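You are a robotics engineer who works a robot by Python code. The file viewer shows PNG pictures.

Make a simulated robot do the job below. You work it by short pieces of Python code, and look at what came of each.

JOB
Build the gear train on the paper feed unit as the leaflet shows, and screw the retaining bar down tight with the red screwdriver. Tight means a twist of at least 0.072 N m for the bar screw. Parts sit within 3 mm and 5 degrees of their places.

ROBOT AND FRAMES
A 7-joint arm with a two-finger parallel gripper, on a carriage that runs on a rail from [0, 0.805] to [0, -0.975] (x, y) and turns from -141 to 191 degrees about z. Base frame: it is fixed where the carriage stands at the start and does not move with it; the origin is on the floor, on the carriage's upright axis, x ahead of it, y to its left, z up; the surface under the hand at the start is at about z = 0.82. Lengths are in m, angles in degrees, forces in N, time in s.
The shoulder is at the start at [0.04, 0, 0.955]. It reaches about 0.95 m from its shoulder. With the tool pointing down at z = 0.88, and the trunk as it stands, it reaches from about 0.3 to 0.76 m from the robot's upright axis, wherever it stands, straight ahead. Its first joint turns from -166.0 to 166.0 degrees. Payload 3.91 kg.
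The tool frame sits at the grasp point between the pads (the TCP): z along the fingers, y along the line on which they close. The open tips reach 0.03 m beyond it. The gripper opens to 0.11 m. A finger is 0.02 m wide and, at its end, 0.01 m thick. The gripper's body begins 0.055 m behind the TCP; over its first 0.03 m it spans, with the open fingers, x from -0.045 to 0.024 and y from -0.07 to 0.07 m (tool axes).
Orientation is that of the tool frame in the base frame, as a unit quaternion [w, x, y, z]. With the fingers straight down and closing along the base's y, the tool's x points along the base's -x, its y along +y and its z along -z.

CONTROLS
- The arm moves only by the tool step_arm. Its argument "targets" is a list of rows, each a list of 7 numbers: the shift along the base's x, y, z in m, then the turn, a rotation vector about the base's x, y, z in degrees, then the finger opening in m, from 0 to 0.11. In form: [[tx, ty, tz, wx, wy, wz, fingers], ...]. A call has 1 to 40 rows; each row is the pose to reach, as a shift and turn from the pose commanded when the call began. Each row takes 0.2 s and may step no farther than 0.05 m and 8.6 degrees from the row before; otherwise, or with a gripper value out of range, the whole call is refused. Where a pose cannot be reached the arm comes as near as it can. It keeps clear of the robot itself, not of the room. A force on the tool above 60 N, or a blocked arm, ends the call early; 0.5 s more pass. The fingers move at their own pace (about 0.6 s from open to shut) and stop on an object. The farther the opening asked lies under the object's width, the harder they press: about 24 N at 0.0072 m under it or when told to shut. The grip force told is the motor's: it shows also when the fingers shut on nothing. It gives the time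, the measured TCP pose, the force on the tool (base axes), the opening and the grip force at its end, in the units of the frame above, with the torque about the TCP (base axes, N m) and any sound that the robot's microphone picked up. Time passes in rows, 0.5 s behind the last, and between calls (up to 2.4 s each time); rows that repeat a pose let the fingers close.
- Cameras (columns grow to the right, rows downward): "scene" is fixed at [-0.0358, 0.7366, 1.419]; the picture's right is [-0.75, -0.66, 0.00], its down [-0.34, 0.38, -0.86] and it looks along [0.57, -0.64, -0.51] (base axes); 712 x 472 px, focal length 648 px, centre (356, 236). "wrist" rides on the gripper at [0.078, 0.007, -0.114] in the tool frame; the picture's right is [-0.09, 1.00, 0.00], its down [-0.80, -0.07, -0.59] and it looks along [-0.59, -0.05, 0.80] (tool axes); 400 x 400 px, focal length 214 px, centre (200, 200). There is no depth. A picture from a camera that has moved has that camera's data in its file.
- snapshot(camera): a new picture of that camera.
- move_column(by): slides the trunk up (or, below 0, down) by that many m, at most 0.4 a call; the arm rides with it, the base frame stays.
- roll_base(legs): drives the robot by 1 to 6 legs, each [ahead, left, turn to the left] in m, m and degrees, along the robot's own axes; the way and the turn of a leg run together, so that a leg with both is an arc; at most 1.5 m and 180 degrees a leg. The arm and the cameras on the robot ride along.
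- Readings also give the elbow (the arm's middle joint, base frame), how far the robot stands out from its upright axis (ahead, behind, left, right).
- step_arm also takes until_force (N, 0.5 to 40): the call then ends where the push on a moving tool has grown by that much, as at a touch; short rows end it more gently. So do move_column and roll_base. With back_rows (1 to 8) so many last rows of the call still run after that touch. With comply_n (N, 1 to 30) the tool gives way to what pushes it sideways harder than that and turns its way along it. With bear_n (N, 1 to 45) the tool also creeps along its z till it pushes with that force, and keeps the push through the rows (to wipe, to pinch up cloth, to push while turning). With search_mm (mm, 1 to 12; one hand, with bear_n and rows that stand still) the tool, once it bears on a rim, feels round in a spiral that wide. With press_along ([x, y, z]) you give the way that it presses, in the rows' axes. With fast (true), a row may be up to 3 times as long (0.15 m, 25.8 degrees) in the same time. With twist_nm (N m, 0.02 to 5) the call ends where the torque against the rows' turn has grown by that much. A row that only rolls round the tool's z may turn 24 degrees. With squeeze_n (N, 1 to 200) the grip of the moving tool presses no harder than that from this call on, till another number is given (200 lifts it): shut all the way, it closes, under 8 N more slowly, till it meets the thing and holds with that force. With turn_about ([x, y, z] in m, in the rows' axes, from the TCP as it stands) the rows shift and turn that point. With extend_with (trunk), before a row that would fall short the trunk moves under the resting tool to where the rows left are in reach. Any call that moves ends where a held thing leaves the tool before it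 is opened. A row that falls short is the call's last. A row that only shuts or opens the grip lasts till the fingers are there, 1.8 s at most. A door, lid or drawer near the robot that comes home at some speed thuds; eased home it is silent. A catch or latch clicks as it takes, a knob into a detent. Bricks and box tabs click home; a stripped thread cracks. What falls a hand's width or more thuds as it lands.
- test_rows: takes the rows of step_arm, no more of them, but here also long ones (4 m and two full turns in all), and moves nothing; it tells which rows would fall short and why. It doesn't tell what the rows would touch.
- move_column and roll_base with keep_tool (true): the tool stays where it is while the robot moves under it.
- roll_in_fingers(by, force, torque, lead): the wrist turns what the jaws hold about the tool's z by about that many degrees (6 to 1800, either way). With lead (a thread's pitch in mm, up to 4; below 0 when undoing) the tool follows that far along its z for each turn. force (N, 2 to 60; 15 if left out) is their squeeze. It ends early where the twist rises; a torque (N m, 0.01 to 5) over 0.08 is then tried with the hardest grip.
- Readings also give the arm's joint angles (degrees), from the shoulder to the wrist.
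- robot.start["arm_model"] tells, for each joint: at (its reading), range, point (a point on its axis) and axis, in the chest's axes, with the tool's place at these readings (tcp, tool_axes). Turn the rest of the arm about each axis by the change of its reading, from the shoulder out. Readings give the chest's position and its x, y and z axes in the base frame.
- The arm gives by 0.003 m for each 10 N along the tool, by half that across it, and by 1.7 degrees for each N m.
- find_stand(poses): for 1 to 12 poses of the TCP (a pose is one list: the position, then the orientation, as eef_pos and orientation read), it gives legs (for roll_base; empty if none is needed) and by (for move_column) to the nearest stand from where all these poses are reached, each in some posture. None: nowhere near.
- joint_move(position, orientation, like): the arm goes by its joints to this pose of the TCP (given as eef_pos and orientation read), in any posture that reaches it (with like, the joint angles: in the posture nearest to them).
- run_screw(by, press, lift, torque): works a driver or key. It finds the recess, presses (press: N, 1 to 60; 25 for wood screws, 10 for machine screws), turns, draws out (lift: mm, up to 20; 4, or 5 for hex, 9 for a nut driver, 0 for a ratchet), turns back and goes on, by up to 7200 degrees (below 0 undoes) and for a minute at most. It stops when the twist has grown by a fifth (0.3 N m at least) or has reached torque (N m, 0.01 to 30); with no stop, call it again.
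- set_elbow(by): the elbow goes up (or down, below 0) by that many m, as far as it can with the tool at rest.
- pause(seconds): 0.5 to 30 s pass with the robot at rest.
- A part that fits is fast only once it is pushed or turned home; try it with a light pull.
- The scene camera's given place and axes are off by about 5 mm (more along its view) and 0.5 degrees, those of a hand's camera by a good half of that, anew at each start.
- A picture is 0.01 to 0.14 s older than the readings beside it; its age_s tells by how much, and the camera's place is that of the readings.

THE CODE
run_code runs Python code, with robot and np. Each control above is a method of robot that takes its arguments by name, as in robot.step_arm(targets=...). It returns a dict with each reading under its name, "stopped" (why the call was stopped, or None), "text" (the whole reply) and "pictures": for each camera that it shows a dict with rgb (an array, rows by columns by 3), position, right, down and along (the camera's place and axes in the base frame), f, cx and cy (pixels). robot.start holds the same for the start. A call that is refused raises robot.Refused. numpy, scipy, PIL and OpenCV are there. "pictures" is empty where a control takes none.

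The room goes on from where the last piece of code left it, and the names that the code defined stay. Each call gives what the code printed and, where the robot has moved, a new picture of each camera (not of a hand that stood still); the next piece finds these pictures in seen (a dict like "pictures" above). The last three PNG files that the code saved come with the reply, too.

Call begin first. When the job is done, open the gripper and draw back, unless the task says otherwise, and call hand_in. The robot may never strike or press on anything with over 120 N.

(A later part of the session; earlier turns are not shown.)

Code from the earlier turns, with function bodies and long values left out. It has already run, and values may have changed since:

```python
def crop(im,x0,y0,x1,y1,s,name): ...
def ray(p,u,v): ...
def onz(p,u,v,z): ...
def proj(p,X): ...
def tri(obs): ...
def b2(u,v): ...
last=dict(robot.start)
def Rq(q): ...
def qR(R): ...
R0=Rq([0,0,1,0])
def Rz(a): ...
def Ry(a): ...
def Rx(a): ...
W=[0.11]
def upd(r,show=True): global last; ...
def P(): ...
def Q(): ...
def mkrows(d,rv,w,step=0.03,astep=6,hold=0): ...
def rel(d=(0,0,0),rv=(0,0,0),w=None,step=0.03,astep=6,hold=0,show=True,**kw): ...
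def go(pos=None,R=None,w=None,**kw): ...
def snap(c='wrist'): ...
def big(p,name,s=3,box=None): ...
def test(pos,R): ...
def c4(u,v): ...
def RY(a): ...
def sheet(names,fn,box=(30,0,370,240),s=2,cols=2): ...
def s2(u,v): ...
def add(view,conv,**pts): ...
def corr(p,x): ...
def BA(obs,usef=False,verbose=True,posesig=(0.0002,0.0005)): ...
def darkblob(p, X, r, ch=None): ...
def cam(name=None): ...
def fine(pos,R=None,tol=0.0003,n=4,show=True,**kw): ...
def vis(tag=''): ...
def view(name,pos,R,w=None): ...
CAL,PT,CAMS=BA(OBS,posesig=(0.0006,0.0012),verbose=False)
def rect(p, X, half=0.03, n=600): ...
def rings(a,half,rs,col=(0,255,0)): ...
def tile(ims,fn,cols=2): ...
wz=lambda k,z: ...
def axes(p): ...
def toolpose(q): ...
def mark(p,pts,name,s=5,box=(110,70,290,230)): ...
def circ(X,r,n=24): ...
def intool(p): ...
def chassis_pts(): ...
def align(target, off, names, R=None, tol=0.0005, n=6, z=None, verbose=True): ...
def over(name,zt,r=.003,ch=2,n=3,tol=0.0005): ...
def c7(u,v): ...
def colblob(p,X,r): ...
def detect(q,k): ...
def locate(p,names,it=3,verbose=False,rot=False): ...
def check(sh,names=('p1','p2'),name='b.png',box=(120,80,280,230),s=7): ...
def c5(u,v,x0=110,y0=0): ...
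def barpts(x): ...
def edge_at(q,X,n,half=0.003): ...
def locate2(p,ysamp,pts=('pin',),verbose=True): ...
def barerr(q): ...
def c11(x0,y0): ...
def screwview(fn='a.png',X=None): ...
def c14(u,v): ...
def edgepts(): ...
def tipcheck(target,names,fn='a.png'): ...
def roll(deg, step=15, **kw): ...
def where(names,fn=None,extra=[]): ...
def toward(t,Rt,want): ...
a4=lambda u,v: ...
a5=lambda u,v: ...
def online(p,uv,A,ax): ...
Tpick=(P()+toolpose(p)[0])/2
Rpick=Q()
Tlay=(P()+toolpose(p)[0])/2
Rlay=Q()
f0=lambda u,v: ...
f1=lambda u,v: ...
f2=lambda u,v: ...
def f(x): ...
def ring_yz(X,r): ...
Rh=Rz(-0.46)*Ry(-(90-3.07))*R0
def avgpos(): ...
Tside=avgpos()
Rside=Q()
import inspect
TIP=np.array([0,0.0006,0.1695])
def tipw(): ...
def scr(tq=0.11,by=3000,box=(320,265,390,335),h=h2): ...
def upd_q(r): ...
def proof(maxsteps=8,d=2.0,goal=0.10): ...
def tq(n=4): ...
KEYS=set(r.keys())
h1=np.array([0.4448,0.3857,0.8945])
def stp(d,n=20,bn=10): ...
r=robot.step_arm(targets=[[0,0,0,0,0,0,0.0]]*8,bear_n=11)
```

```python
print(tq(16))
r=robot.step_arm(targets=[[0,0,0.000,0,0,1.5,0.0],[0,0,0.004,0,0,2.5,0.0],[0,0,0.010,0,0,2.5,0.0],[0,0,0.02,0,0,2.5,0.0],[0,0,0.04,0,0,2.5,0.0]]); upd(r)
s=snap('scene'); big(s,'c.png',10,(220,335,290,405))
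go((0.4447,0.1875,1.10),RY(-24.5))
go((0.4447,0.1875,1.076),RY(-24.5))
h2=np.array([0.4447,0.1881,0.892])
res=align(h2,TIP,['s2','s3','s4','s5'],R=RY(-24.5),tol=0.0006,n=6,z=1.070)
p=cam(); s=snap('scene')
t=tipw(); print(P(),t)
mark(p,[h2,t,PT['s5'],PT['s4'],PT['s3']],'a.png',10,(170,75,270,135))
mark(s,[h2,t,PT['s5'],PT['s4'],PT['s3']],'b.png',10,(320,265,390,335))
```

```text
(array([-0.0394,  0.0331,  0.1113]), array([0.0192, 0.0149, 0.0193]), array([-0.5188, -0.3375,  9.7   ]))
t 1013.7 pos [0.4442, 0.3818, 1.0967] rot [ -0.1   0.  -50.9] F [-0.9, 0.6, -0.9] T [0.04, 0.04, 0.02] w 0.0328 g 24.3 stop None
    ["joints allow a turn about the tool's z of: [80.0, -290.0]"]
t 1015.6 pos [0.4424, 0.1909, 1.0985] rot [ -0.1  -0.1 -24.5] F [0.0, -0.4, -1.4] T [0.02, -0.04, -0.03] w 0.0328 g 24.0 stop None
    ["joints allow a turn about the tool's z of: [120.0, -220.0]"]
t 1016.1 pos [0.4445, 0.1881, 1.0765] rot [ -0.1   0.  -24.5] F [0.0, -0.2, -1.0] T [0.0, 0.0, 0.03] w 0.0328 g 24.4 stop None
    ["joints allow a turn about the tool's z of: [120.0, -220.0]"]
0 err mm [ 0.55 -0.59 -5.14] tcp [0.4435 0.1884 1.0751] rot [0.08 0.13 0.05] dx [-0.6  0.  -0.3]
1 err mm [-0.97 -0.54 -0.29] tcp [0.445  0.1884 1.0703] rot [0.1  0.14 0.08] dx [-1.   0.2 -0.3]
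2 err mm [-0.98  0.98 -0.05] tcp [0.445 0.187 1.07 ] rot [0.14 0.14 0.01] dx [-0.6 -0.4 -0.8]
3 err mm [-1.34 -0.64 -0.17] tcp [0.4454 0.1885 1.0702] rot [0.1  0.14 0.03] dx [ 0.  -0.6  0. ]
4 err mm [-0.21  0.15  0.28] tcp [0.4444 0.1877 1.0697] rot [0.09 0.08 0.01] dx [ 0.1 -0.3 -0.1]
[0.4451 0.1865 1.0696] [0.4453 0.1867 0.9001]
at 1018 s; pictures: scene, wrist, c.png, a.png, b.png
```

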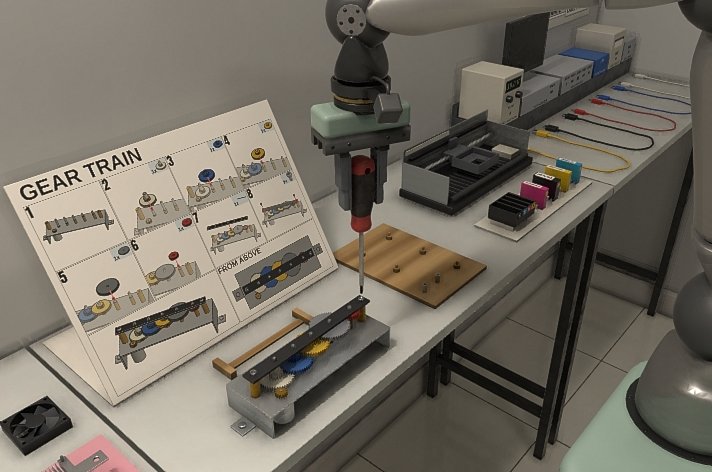

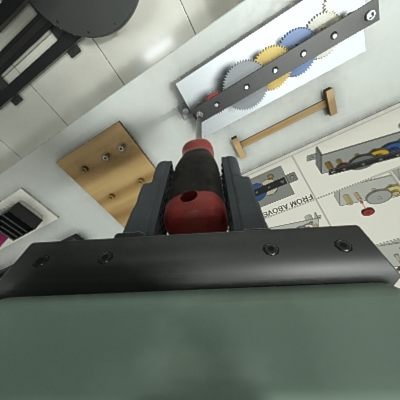

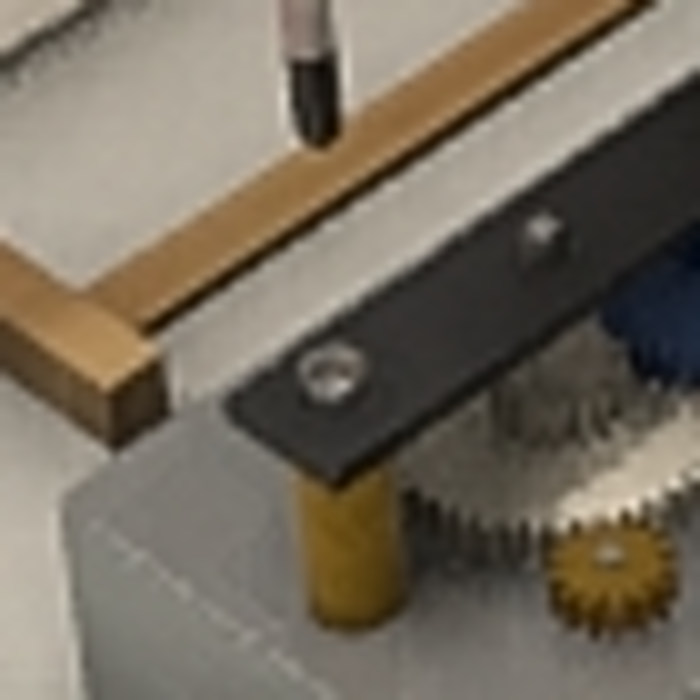

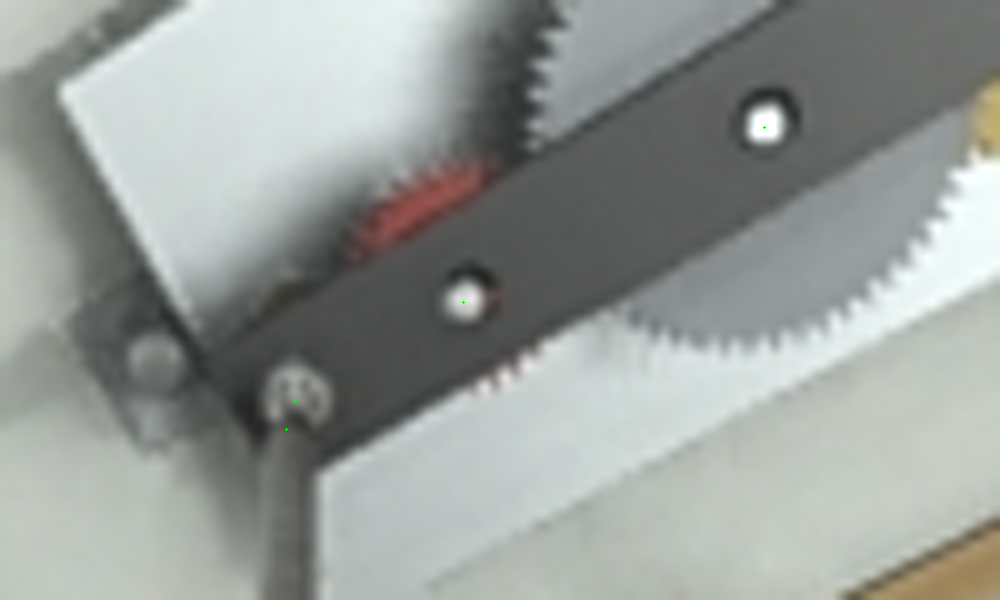

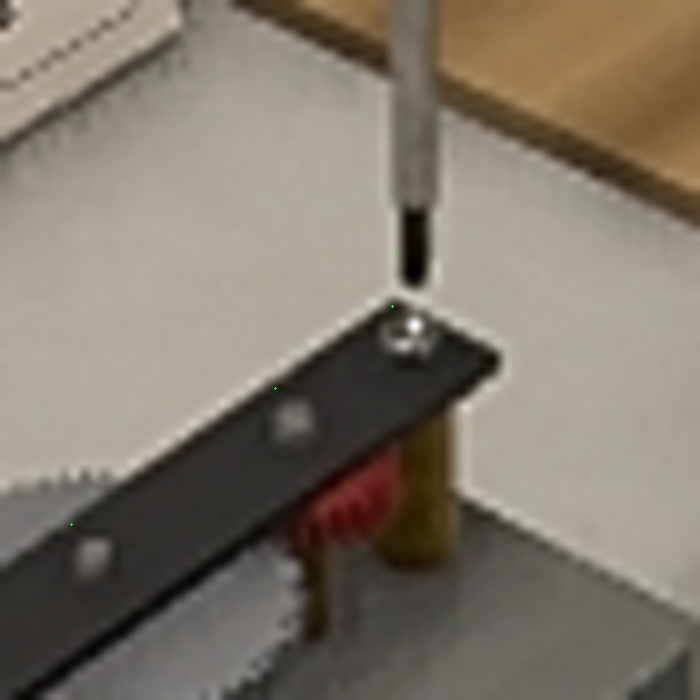

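```python
rel((0,0.0009,0))
r=robot.step_arm(targets=[[0,0,-0.002*(i+1),0,0,0,0.0] for i in range(6)],until_force=4); upd(r)
r=robot.step_arm(targets=[[0,0,0,0,0,0,0.0]]*8,bear_n=10); upd(r)
s=snap('scene'); big(s,'b.png',10,(320,265,390,335))
stp(0,8,10)
```

```text
t 1018.8 pos [0.4448, 0.1873, 1.0709] rot [ -0.1   0.  -24.5] F [-0.4, -0.4, -0.7] T [0.02, -0.01, -0.01] w 0.0328 g 23.8 stop None
    ["joints allow a turn about the tool's z of: [120.0, -220.0]"]
t 1020.8 pos [0.4459, 0.187, 1.0616] rot [ -0.2   0.  -24.5] F [-0.3, -0.3, 0.3] T [-0.03, 0.01, -0.02] w 0.0328 g 24.1 stop stopped in row 6: the force on the tool changed by as much as was asked; the commanded pose now lies on the row's line, as far along as the tool got
    ["joints allow a turn about the tool's z of: [120.0, -220.0]", "stopped in row 6: the force on the tool changed by as much as was asked; the commanded pose now lies on the row's line, as far along as the tool got"]
t 1022.6 pos [0.4455, 0.1868, 1.0616] rot [ -0.1  -0.1 -24.5] F [-1.1, -0.3, 7.4] T [-0.04, 0.01, -0.03] w 0.0328 g 23.8 stop None
    ['mean force: [-0.32, -0.23, 8.34]', "joints allow a turn about the tool's z of: [120.0, -220.0]"]
yaw -24.4 z 1.0616 T [-0.027  0.036  0.076] F [-0.5 -0.1  9.1] None {}
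at 1028 s; pictures: scene, wrist, b.png
```

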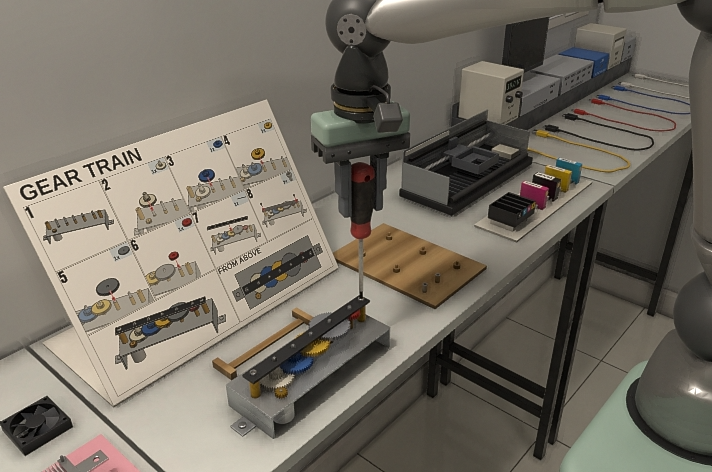

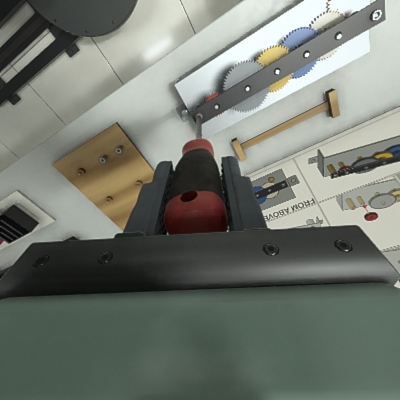

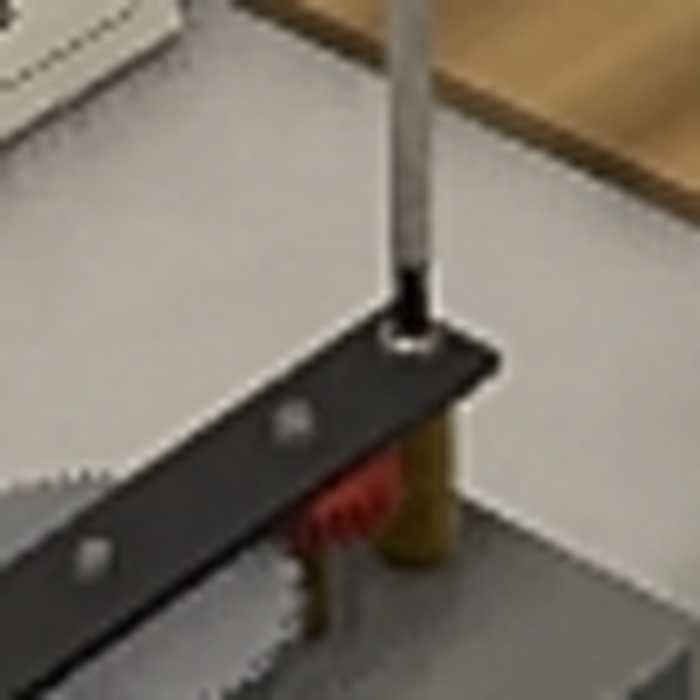

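```python
for i in range(7):
    if stp(1.2,12,10)>0.11: break
```

```text
yaw -25.0 z 1.0609 T [-0.058  0.015  0.137] F [-0.4 -0.6  8.9] None {}
at 1035 s; pictures: scene, wrist
```

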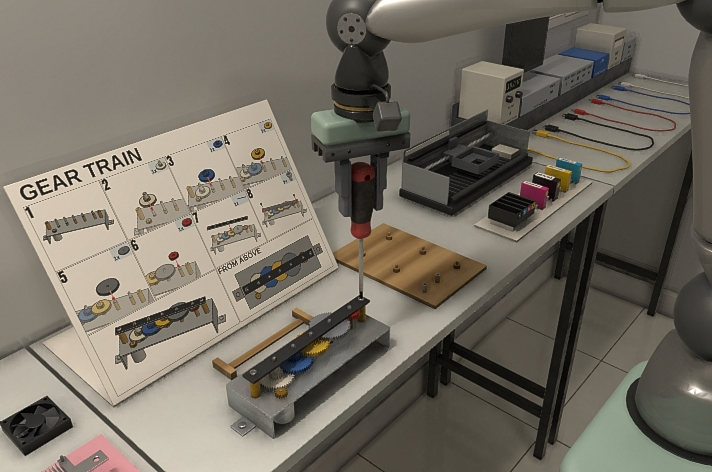

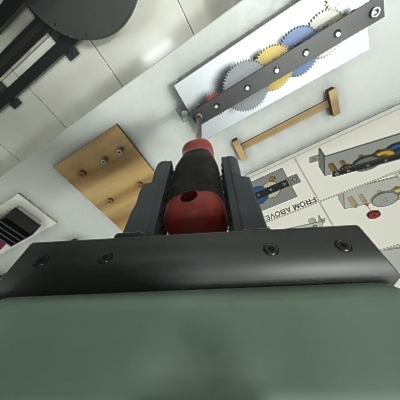

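```python
r=robot.step_arm(targets=[[0,0,0.000,0,0,1.0,0.0],[0,0,0.004,0,0,1.2,0.0],[0,0,0.010,0,0,1.2,0.0],[0,0,0.02,0,0,1.2,0.0],[0,0,0.04,0,0,1.2,0.0]]); upd(r)
go((0.442,0.111,1.11),RY(0))
r=robot.roll_base(legs=[[0,-0.245,0]],keep_tool=True); upd(r); print(r['text'])
print(Tside,(Rside*R0.inv()).as_rotvec(degrees=True),(Rh*R0.inv()).as_rotvec(degrees=True))
print(Tlay,(Rlay*R0.inv()).as_rotvec(degrees=True),Tpick,(Rpick*R0.inv()).as_rotvec(degrees=True))
test((0.41,0.11,1.10),Ry(-60)*R0)
```

```text
t 1036.0 pos [0.4459, 0.1893, 1.0955] rot [ -0.1   0.2 -24.1] F [0.2, 0.2, -0.4] T [-0.01, 0.01, 0.0] w 0.0328 g 24.4 stop None
    ["joints allow a turn about the tool's z of: [120.0, -220.0]"]
t 1037.5 pos [0.441, 0.1091, 1.1108] rot [ 0.2 -0.1  0. ] F [-0.2, 0.9, -0.6] T [0.0, -0.01, 0.01] w 0.0328 g 24.3 stop None
    ["joints allow a turn about the tool's z of: [150.0, -180.0]"]
t 1043.0 pos [0.4404, 0.1108, 1.1085] rot [ 0.2 -0.2  0. ] F [-0.3, -0.7, -2.5] T [0.0, 0.04, 0.0] w 0.0328 g 24.3 stop None
time: 1043.0
eef_pos: [0.4404, 0.1108, 1.1085]
orientation: [0.002, 0.0, 1.0, 0.002]
force: [-0.3, -0.7, -2.5]
wrist_torque: [0.0, 0.04, 0.0]
width: 0.0328
grip_force: 24.3
joint angles: [-37.9, 22.0, 6.6, 70.4, -2.4, 87.5, 43.8]
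elbow: [0.1769, -0.1375, 1.2901]
trunk travel left (down, up): [-0.397, 0.193]
robot x, y, heading: [0.0006, -0.2493, -0.4]
stands out: [0.493, 0.209, 1.266, 0.935]
chest position: [-0.0008, -0.2498, 0.9529]
chest axes: [[1.0, -0.006, -0.0001], [0.006, 1.0, -0.0002], [0.0001, 0.0002, 1.0]]
[0.3969 0.1121 0.8354] [ -0.1263 -86.7591  -0.2526] [ -0.349  -86.9295  -0.3682]
[0.4139 0.1116 0.8565] [ -0.1798   0.1798 179.7706] [ 0.6782 -0.0215  0.8556] [ -0.5276  -0.     103.8072]
every row is in reach
at 1043 s; pictures: scene, wrist
```

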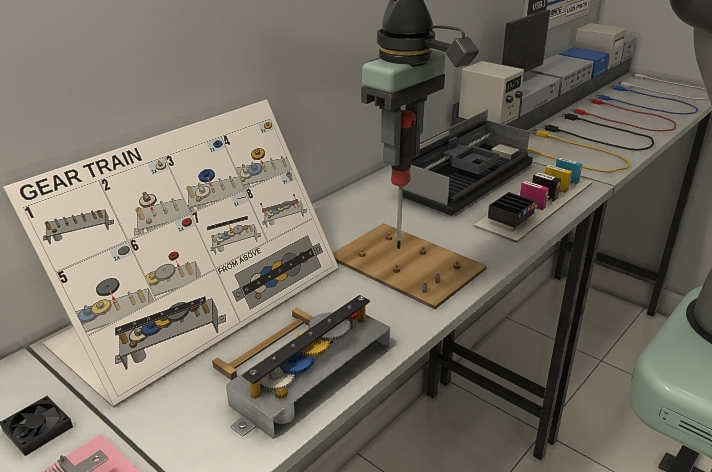

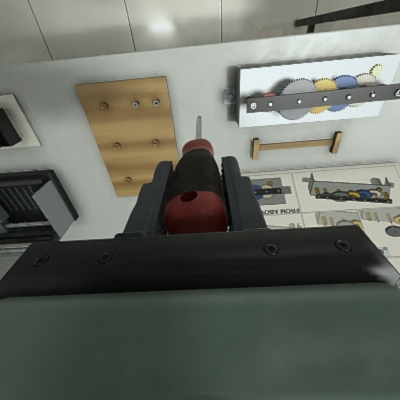

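```python
go((0.41,0.11,1.10),Ry(-60)*R0)
print(last['joint angles'],last['elbow'])
test((0.396,0.112,0.95),Rh)
```

```text
t 1045.3 pos [0.4096, 0.1083, 1.1001] rot [  0.2 -60.1   0. ] F [-0.2, -0.1, -0.8] T [0.01, 0.02, 0.01] w 0.0328 g 24.0 stop None
    ["joints allow a turn about the tool's z of: [70.0, -270.0]"]
[-57.0, 4.5, 5.3, 111.8, -71.2, 54.1, 102.6] [0.0725, -0.1956, 1.3285]
every row is in reach
at 1045 s; pictures: scene, wrist
```

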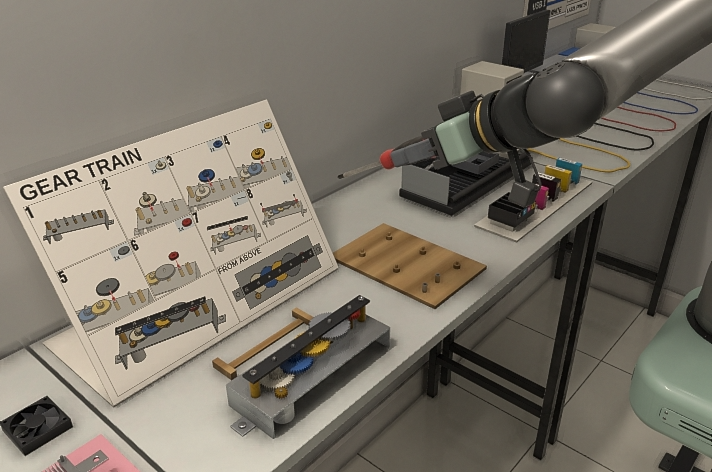

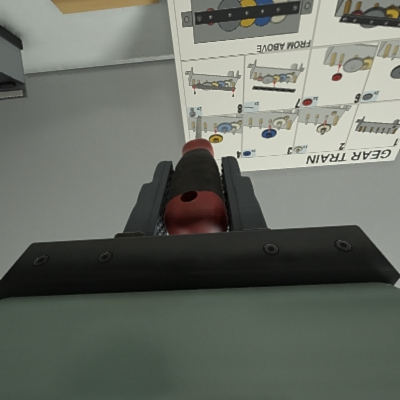

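```python
go((0.396,0.112,0.95),Rh)
print(last['joint angles'],last['elbow'])
test((0.396,0.112,0.835),Rh)
go((0.3965,0.112,0.90),Rh,until_force=8)
go((0.3969,0.1121,0.86),Rh,until_force=8)
print(last['joint angles'],last['elbow'],last['chest position'])
```

```text
t 1047.0 pos [0.396, 0.1152, 0.9523] rot [ -0.5 -86.6  -0.4] F [-0.2, 0.1, -0.8] T [0.01, 0.02, -0.01] w 0.0328 g 23.7 stop None
    ["joints allow a turn about the tool's z of: [20.0, -330.0]"]
[-64.1, 27.3, 4.3, 127.2, -109.2, 79.3, 155.0] [0.128, -0.0624, 1.2723]
every row is in reach
t 1049.4 pos [0.396, 0.1105, 0.9007] rot [ -0.3 -86.8  -0.5] F [-0.3, 0.7, -1.2] T [0.02, 0.01, -0.02] w 0.0328 g 23.6 stop None
    ["joints allow a turn about the tool's z of: [10.0, -340.0]"]
t 1051.4 pos [0.3968, 0.1116, 0.8591] rot [ -0.8 -87.1  -0.4] F [0.1, -0.2, 0.0] T [-0.02, 0.02, 0.01] w 0.0328 g 24.0 stop None
    ["joints allow a turn about the tool's z of: [10.0, -340.0]"]
[-65.4, 41.4, 2.7, 126.0, -111.5, 83.9, 167.3] [0.1561, 0.0028, 1.2125] [-0.0008, -0.2498, 0.9532]
at 1051 s; pictures: scene, wrist
```

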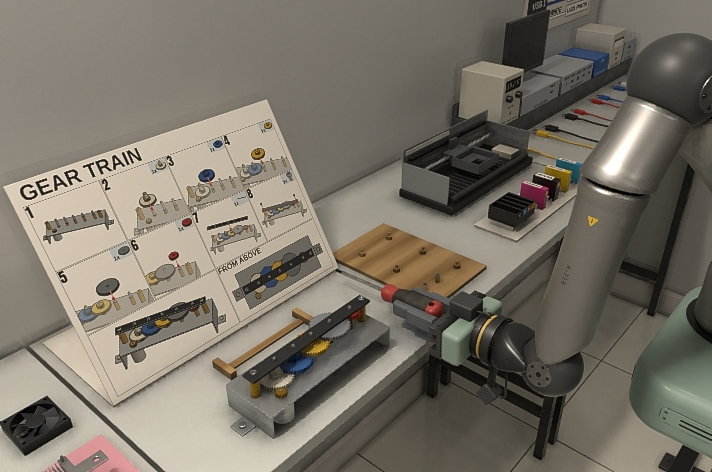

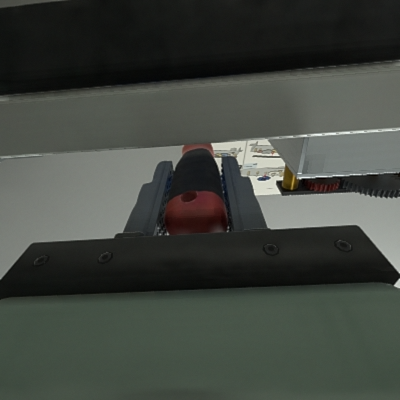

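```python
go((0.3969,0.1121,0.842),Rh,until_force=4)
r=robot.step_arm(targets=[[0,0,-0.001*(i+1),0,0,0,0.0] for i in range(9)],until_force=2); upd(r)
print(last['joint angles'])
print(tq(3))
s=snap('scene'); big(s,'b.png',5,(320,260,480,380))
```

```text
t 1052.5 pos [0.3969, 0.1129, 0.8399] rot [ -0.3 -87.2  -0.3] F [0.0, 0.0, -0.7] T [0.02, 0.04, 0.0] w 0.0328 g 24.3 stop None
    ["joints allow a turn about the tool's z of: [0.0, -350.0]"]
t 1054.5 pos [0.3984, 0.1106, 0.8344] rot [ -0.1 -87.2  -0.3] F [0.7, 0.7, -0.7] T [0.01, 0.02, 0.0] w 0.0328 g 24.4 stop stopped in row 8: the force on the tool changed by as much as was asked; the commanded pose now lies on the row's line, as far along as the tool got
    ["joints allow a turn about the tool's z of: [0.0, -350.0]", "stopped in row 8: the force on the tool changed by as much as was asked; the commanded pose now lies on the row's line, as far along as the tool got"]
[-65.2, 45.3, 2.5, 125.1, -112.6, 85.1, 170.4]
(array([ 0.0067,  0.0233, -0.0033]), array([0.0189, 0.0094, 0.0047]), array([0.4333, 0.8   , 0.1333]))
at 1056 s; pictures: scene, wrist, b.png
```

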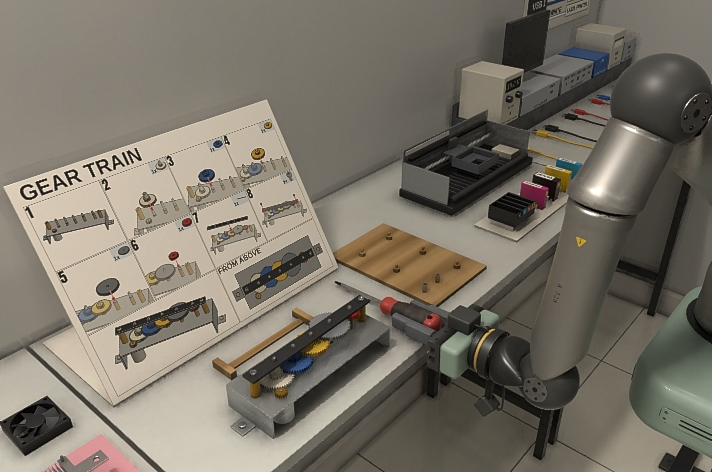

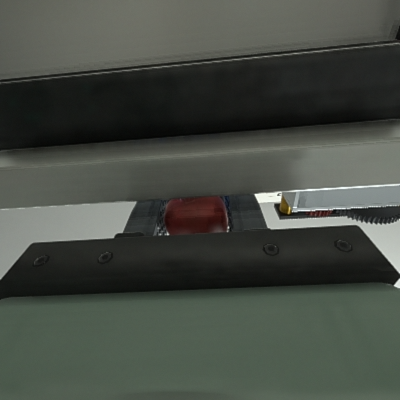

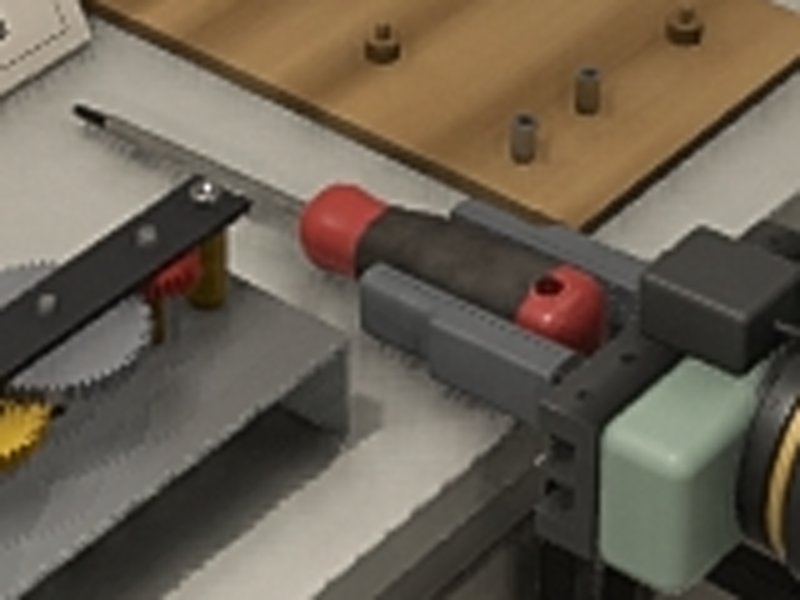

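```python
r=robot.step_arm(targets=[[0,0,0,0,0,0,w] for w in (0.030,0.034,0.037,0.041,0.045,0.048,0.048,0.048)]); W[0]=0.048; upd(r)
r=robot.pause(seconds=1.5); upd(r)
s=snap('scene'); big(s,'b.png',5,(320,260,480,380))
```

```text
t 1058.7 pos [0.398, 0.1116, 0.8353] rot [ -0.1 -87.   -0.3] F [-0.1, 0.3, 0.0] T [0.03, 0.0, -0.02] w 0.048 g 0.1 stop None
    ['mean force: [0.17, 0.06, 0.15]', "joints allow a turn about the tool's z of: [0.0, -350.0]"]
t 1060.2 pos [0.398, 0.1116, 0.8353] rot [ -0.3 -87.1  -0.3] F [-0.2, 0.2, 0.5] T [0.01, 0.0, -0.01] w 0.048 g 0.0 stop None
    ['mean force: [0.06, 0.13, -0.03]']
at 1060 s; pictures: scene, wrist, b.png
```

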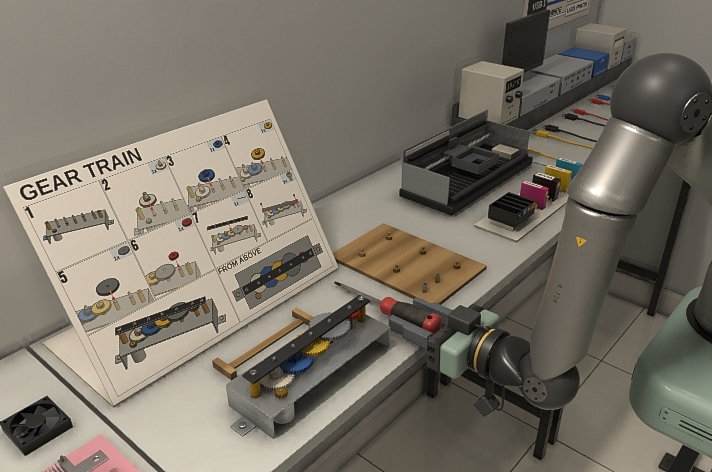

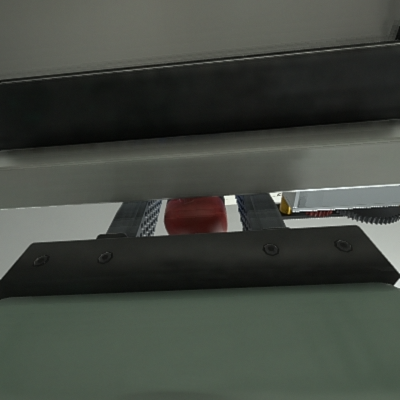

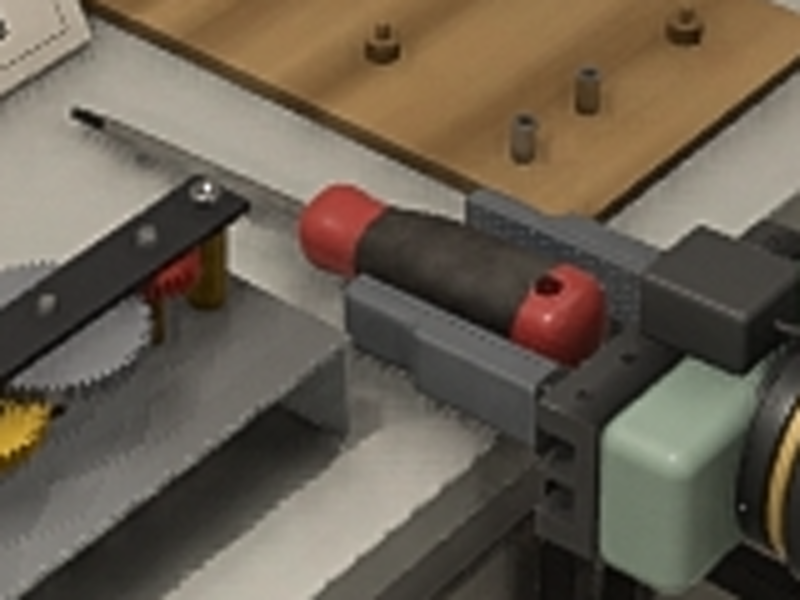

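```python
go((0.392,0.1116,0.875),Rh,until_force=4)
go((0.392,0.1116,0.96),Rh)
go((0.41,0.11,1.05),Ry(-55)*R0)
go((0.43,0.11,1.05),RY(0))
r=robot.roll_base(legs=[[0,0.245,0]],keep_tool=True); upd(r)
print(last['robot x, y, heading'],last['joint angles'])
go((0.42,0.11,1.02),RY(90))
go((0.4139,0.1116,0.96),RY(179.8),w=0.05)
p=cam(); big(p,'a.png',2)
```

```text
t 1062.2 pos [0.3914, 0.1107, 0.8737] rot [ -0.3 -87.1  -0.3] F [-0.8, -0.4, -0.5] T [0.04, 0.0, 0.03] w 0.048 g 0.1 stop None
    ["joints allow a turn about the tool's z of: [10.0, -340.0]"]
t 1063.3 pos [0.3921, 0.112, 0.9594] rot [ -0.3 -87.1  -0.4] F [0.1, 0.1, 0.0] T [-0.01, -0.02, 0.0] w 0.048 g 0.0 stop None
    ["joints allow a turn about the tool's z of: [20.0, -330.0]"]
t 1064.8 pos [0.4111, 0.1119, 1.0496] rot [  0.2 -54.7  -0.2] F [-0.1, -0.5, -0.4] T [0.04, -0.04, -0.01] w 0.048 g 0.0 stop None
    ["joints allow a turn about the tool's z of: [60.0, -270.0]"]
t 1067.3 pos [0.4297, 0.1099, 1.0522] rot [-0.1  0.1  0.2] F [0.7, 0.5, 0.1] T [0.0, -0.01, 0.01] w 0.048 g 0.2 stop None
    ["joints allow a turn about the tool's z of: [130.0, -260.0]"]
t 1072.7 pos [0.4307, 0.1025, 1.0521] rot [-0.2 -0.1 -0.2] F [-0.5, 0.7, -0.1] T [-0.05, 0.01, -0.02] w 0.048 g 0.1 stop None
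[-0.0016, -0.0101, -0.4] [-15.2, 2.1, 1.7, 105.8, -0.3, 72.2, 16.5]
t 1076.4 pos [0.4185, 0.1114, 1.0203] rot [ 0.1 -0.1 90.2] F [0.4, -0.6, 0.1] T [-0.01, -0.02, 0.03] w 0.048 g 0.0 stop None
    ["joints allow a turn about the tool's z of: [240.0, -100.0]"]
t 1079.8 pos [0.415, 0.1135, 0.9592] rot [   0.5    0.  -180. ] F [0.0, 1.0, 0.5] T [-0.03, 0.01, 0.01] w 0.0499 g 0.0 stop None
    ["joints allow a turn about the tool's z of: [330.0, -10.0]"]
at 1080 s; pictures: scene, wrist, a.png
```

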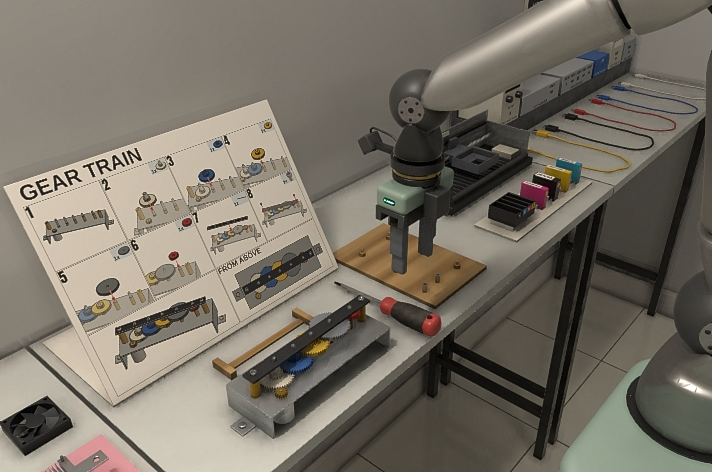

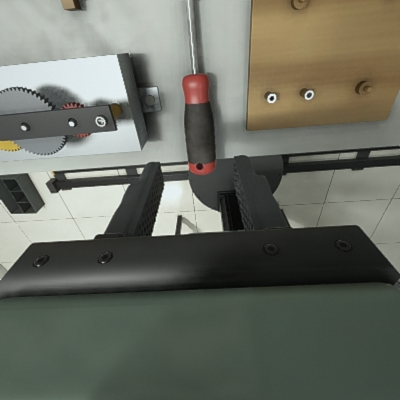

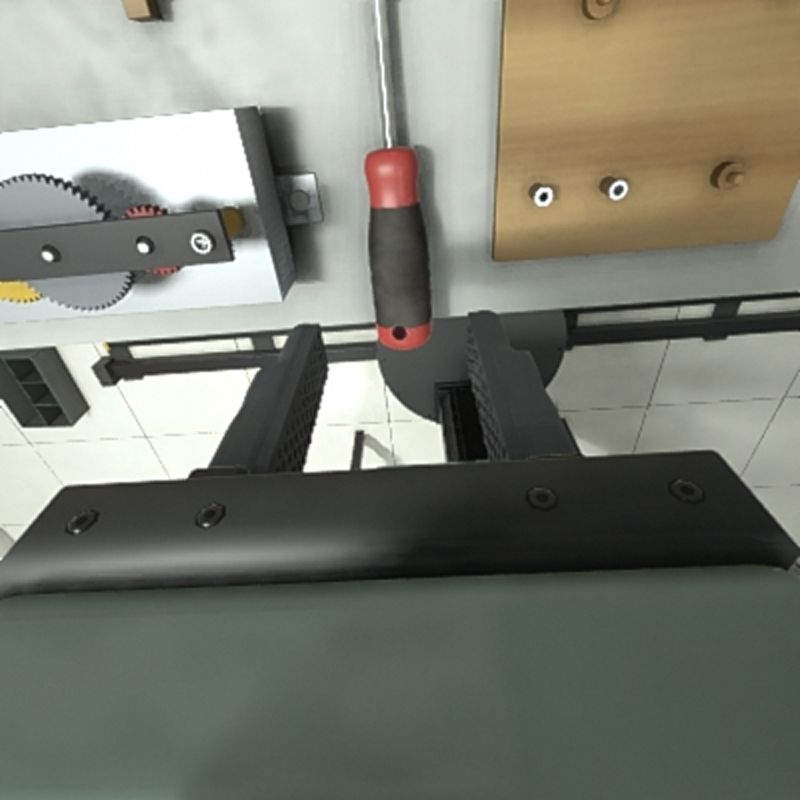

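```python
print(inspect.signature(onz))
for uv,z in [((202.5,168),0.837),((199.5,125),0.835),((195.5,80),0.833),((194.7,70),0.8315),((190.3,3),0.829)]:
    try: print(uv,onz(p,uv,z))
    except Exception as e: print(uv,onz(p,uv[0],uv[1],z))
```

```text
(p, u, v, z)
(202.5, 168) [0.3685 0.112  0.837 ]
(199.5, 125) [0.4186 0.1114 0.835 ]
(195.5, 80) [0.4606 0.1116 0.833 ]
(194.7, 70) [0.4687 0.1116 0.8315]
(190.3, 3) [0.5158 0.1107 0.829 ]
at 1080 s; pictures: none, as the robot has not moved
```

```python
go((0.4139,0.1116,0.90),RY(179.8))
go((0.4139,0.1116,0.8565),RY(179.8),until_force=5)
r=robot.step_arm(targets=[[0,0,0,0,0,0,w] for w in (0.044,0.038,0.03,0.0,0.0,0.0,0.0)]); W[0]=0.0; upd(r)
Tg=P().copy()
rel((0,0,0.02))
print(tq(3))
p=cam(); big(p,'a.png',2)
```

```text
t 1080.7 pos [0.413, 0.1108, 0.8995] rot [  0.5   0.2 179.4] F [-0.9, -0.6, -0.2] T [0.04, 0.02, -0.02] w 0.0499 g 0.0 stop None
    ["joints allow a turn about the tool's z of: [360.0, -10.0]"]
t 1082.9 pos [0.4162, 0.111, 0.8562] rot [ -0.    0.2 179.8] F [0.4, 0.7, 0.1] T [0.0, 0.02, -0.02] w 0.0499 g 0.1 stop None
    ["joints allow a turn about the tool's z of: [360.0, -70.0]"]
t 1084.4 pos [0.4161, 0.1109, 0.856] rot [  0.2  -0.2 179.7] F [-0.4, -0.4, -0.8] T [0.02, 0.05, 0.03] w 0.033 g 23.9 stop None
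    ['mean force: [-0.03, -0.01, 0.0]', "joints allow a turn about the tool's z of: [360.0, -70.0]"]
t 1085.1 pos [0.4179, 0.1101, 0.8776] rot [  0.2  -0.2 179.7] F [0.3, 1.3, -0.8] T [-0.03, 0.03, 0.0] w 0.033 g 24.1 stop None
    ["joints allow a turn about the tool's z of: [360.0, -10.0]"]
(array([-0.01  ,  0.0267,  0.    ]), array([0.0245, 0.0189, 0.    ]), array([ 0.3333,  0.6333, -0.4333]))
at 1087 s; pictures: scene, wrist, a.png
```

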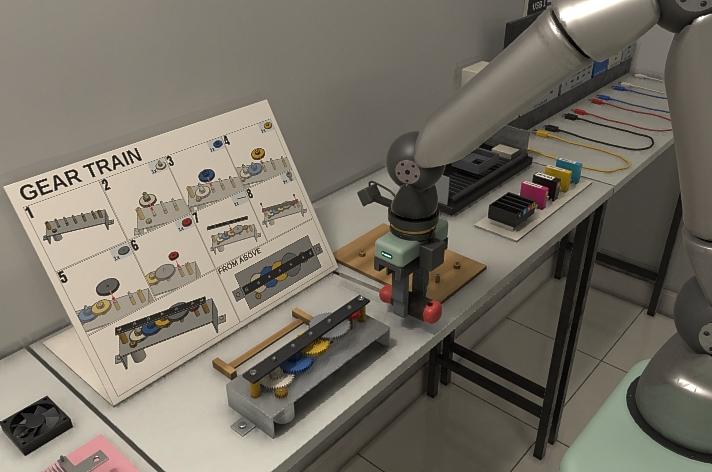

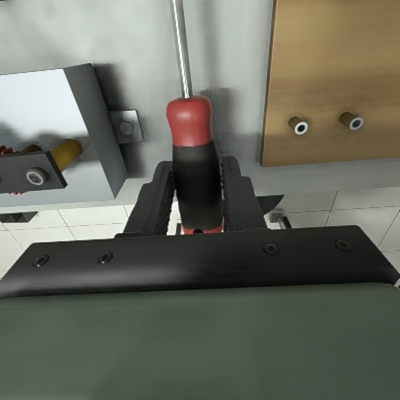

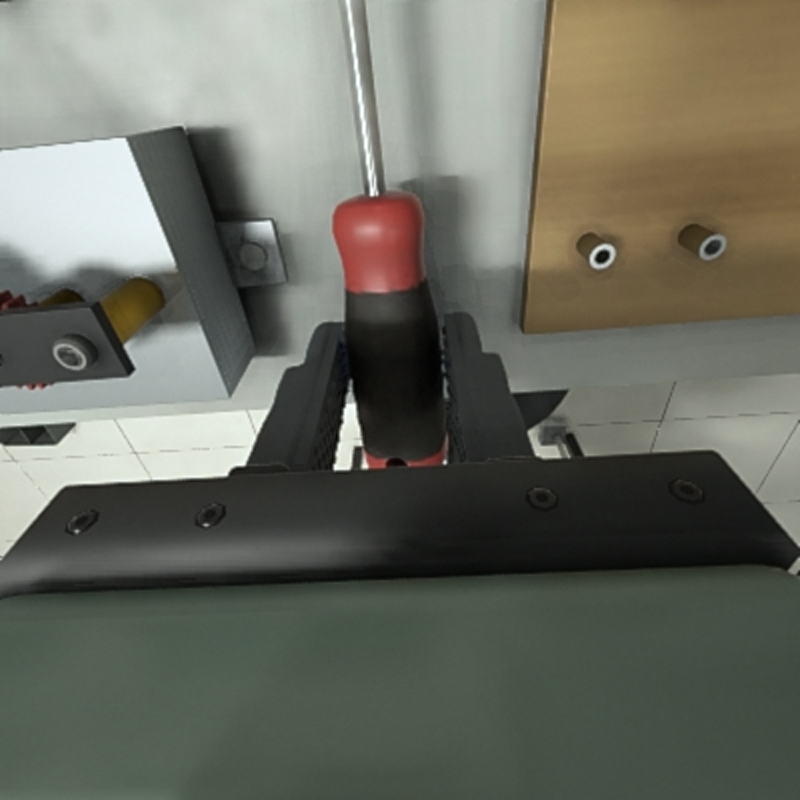

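```python
go((0.415,0.111,0.97),RY(179.8))
go((0.415,0.0,0.97),RY(179.8))
go((0.45,-0.02,0.97),RY(140))
go((0.50,-0.02,0.97),RY(104))
go((0.6782,-0.0235,0.96),RY(103.8))
p=cam(); big(p,'a.png',2)
```

```text
t 1087.8 pos [0.4134, 0.1145, 0.9717] rot [  0.2  -0.2 179.7] F [0.5, 0.2, -0.9] T [-0.01, 0.02, -0.02] w 0.033 g 23.6 stop None
    ["joints allow a turn about the tool's z of: [330.0, -10.0]"]
t 1091.6 pos [0.4128, -0.0027, 0.9681] rot [   0.5   -0.4 -179.8] F [-0.2, 0.5, -0.2] T [-0.05, 0.04, 0.0] w 0.033 g 23.4 stop None
    ["joints allow a turn about the tool's z of: [350.0, -60.0]"]
t 1093.4 pos [0.4508, -0.0208, 0.9713] rot [ -0.3   0.3 139.9] F [-0.1, 0.3, -0.7] T [0.0, 0.02, -0.01] w 0.033 g 23.6 stop None
    ["joints allow a turn about the tool's z of: [310.0, -90.0]"]
t 1094.9 pos [0.4989, -0.0206, 0.9699] rot [  0.3  -0.3 104.2] F [-0.1, 0.0, -0.4] T [0.05, 0.03, -0.01] w 0.033 g 23.4 stop None
    ["joints allow a turn about the tool's z of: [270.0, -120.0]"]
t 1096.5 pos [0.6771, -0.0213, 0.9607] rot [ -0.1  -0.1 103.8] F [0.6, -0.2, -0.9] T [0.05, 0.02, -0.02] w 0.033 g 24.0 stop None
    ["joints allow a turn about the tool's z of: [280.0, -90.0]"]
at 1096 s; pictures: scene, wrist, a.png
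```

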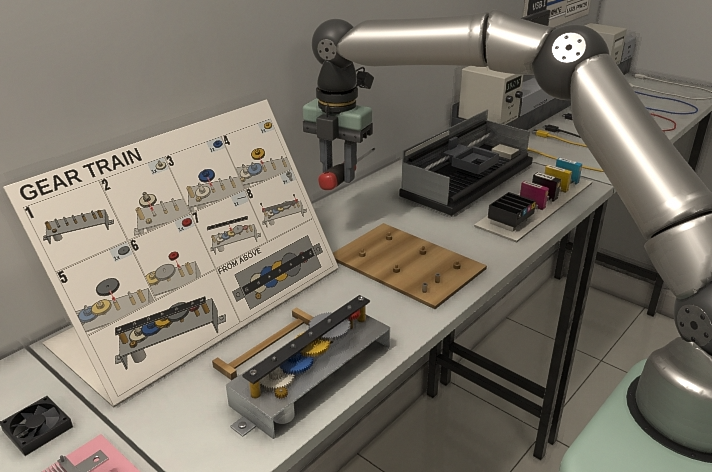

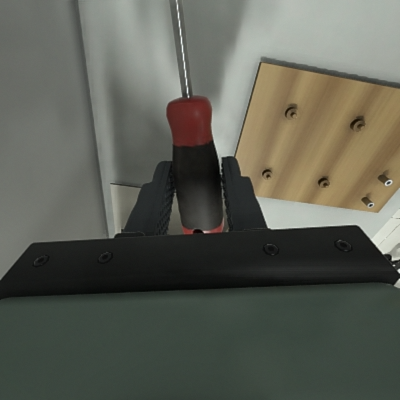

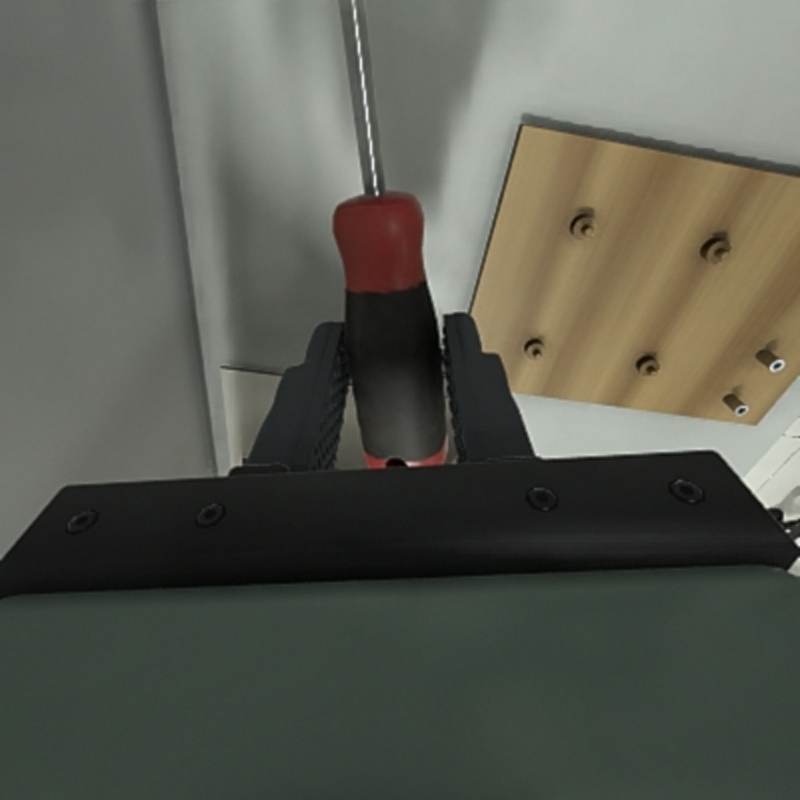

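```python
go((0.6785,-0.0235,0.89),RY(103.8))
go((0.6785,-0.0235,0.863),RY(103.8),until_force=4)
r=robot.step_arm(targets=[[0,0,-0.001*(i+1),0,0,0,0.0] for i in range(11)],until_force=2); upd(r)
print(tq(3))
```

```text
t 1097.4 pos [0.6791, -0.0246, 0.8875] rot [ -0.1  -0.1 103.8] F [0.1, -0.4, -1.5] T [0.03, 0.0, 0.03] w 0.033 g 24.0 stop None
    ["joints allow a turn about the tool's z of: [300.0, -100.0]"]
t 1098.8 pos [0.6793, -0.023, 0.8638] rot [ -0.1  -0.1 103.8] F [-0.3, -0.7, -0.1] T [0.01, 0.01, 0.01] w 0.033 g 24.0 stop None
    ["joints allow a turn about the tool's z of: [300.0, -100.0]"]
t 1101.3 pos [0.6802, -0.0223, 0.8565] rot [ -0.1  -0.1 103.8] F [1.1, -0.1, 0.0] T [-0.01, -0.04, 0.02] w 0.033 g 23.7 stop stopped in row 10: the force on the tool changed by as much as was asked; the commanded pose now lies on the row's line, as far along as the tool got
    ["joints allow a turn about the tool's z of: [300.0, -100.0]", "stopped in row 10: the force on the tool changed by as much as was asked; the commanded pose now lies on the row's line, as far along as the tool got"]
(array([-0.0067, -0.0033,  0.0167]), array([0.0125, 0.0125, 0.0125]), array([-0.3667, -0.0667,  0.4   ]))
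at 1103 s; pictures: scene, wrist
```

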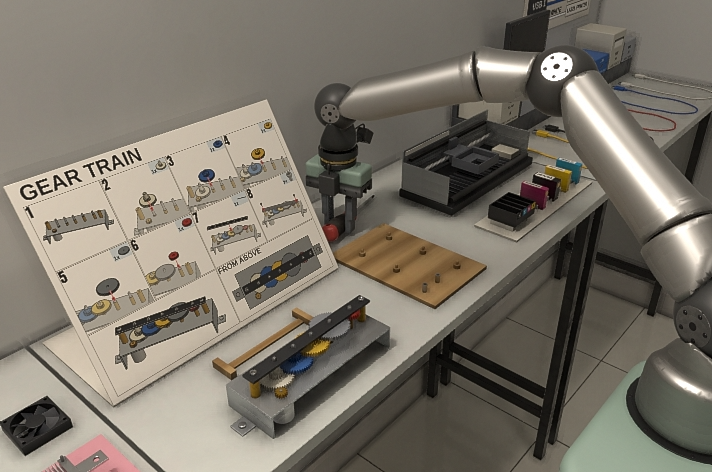

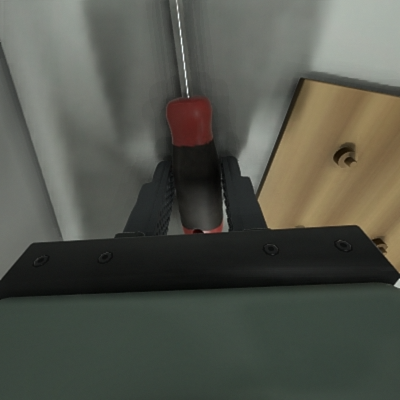

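```python
r=robot.step_arm(targets=[[0,0,0,0,0,0,w] for w in (0.030,0.034,0.037,0.041,0.045,0.05,0.05,0.05)]); W[0]=0.05; upd(r)
r=robot.pause(seconds=1.0); upd_q(r)
rel((0,0,0.05),step=0.015)
rel((0,0,0.07))
go((0.66,-0.06,1.02),RY(103.8))
p=cam(); 
mark(p,[np.array([0.664,0.031,0.837]),np.array([0.715,-0.170,0.826])],'a.png',2,(0,0,400,400))
print(proj(p,np.array([0.664,0.031,0.837])),proj(p,np.array([0.715,-0.170,0.826])))
```

```text
t 1105.0 pos [0.6802, -0.0221, 0.8564] rot [ -0.3   0.3 103.8] F [-0.4, -0.3, 0.2] T [0.02, -0.03, 0.02] w 0.0502 g 0.0 stop None
    ['mean force: [-0.17, 0.04, -0.07]', "joints allow a turn about the tool's z of: [300.0, -100.0]"]
t 1107.3 pos [0.6799, -0.0246, 0.9052] rot [ -0.3   0.3 103.8] F [-0.6, -0.3, 0.3] T [0.0, 0.01, -0.02] w 0.0502 g 0.0 stop None
    ["joints allow a turn about the tool's z of: [280.0, -100.0]"]
t 1108.3 pos [0.6817, -0.0209, 0.9788] rot [ -0.3   0.3 103.8] F [0.0, -0.5, 1.0] T [0.03, -0.02, 0.0] w 0.0502 g 0.0 stop None
    ["joints allow a turn about the tool's z of: [280.0, -90.0]"]
t 1109.3 pos [0.6592, -0.063, 1.0163] rot [  0.1  -0.3 103.8] F [-0.6, -0.2, 0.1] T [0.02, 0.02, 0.0] w 0.0502 g 0.1 stop None
    ["joints allow a turn about the tool's z of: [280.0, -90.0]"]
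[186.569  175.1673] [160.3789  -9.9201]
at 1109 s; pictures: scene, wrist, a.png
```

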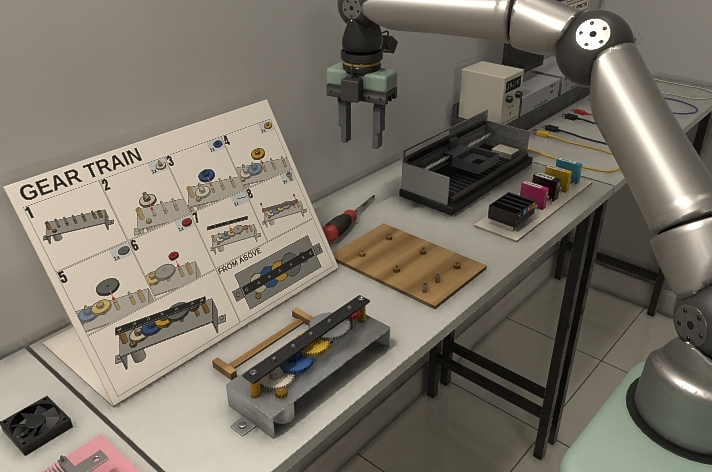

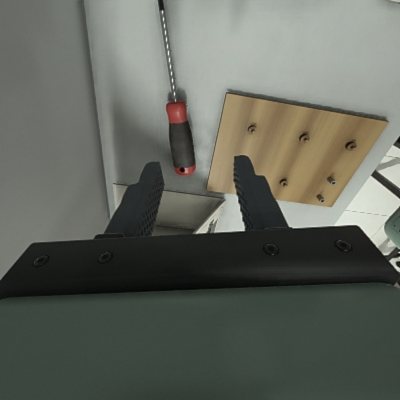

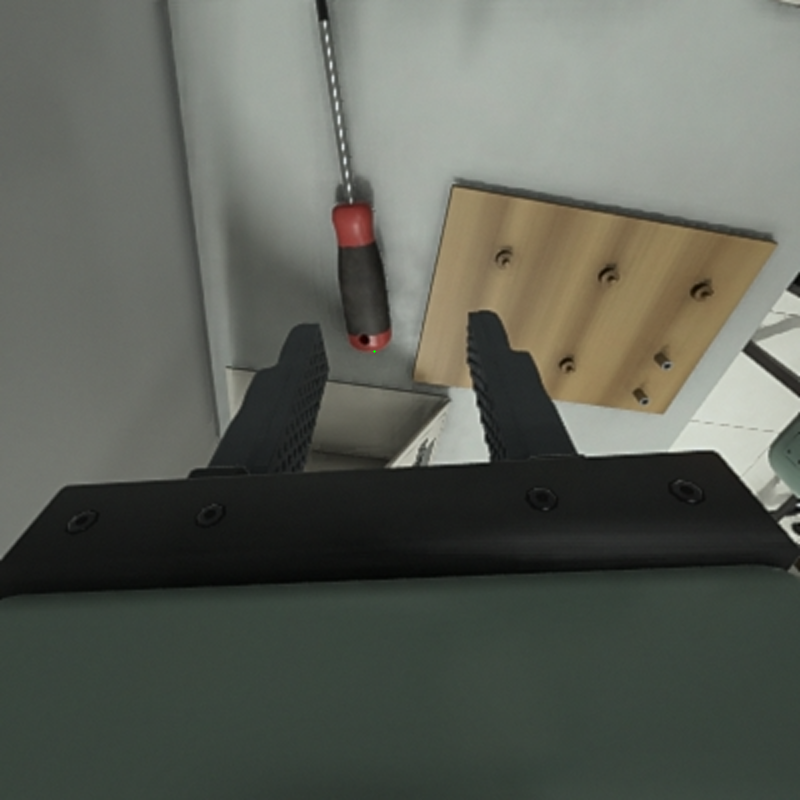

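```python
go((0.50,0.0,1.05),RY(60),w=0.11)
go((0.45,0.287,1.00),RY(0))
p=cam(); big(p,'a.png',3,(40,0,360,200))
test((0.385,0.29,0.935),Ry(-50)*R0)
s=snap('scene')
s0=robot.start['pictures']['scene']
from PIL import Image
Image.fromarray(np.vstack([s0['rgb'],s['rgb']])).save('b.png')
```

```text
t 1111.4 pos [0.5008, -0.0002, 1.0489] rot [ 0.  -0.2 59.6] F [-1.0, -1.1, -0.1] T [0.04, 0.0, -0.03] w 0.1098 g 0.0 stop None
    ["joints allow a turn about the tool's z of: [230.0, -170.0]"]
t 1113.8 pos [0.4481, 0.2888, 1.0021] rot [ 0.   0.1 -0.1] F [0.6, -0.8, -0.4] T [-0.02, -0.01, 0.0] w 0.1098 g 0.0 stop None
    ["joints allow a turn about the tool's z of: [130.0, -260.0]"]
every row is in reach
at 1114 s; pictures: scene, wrist, a.png, b.png
```

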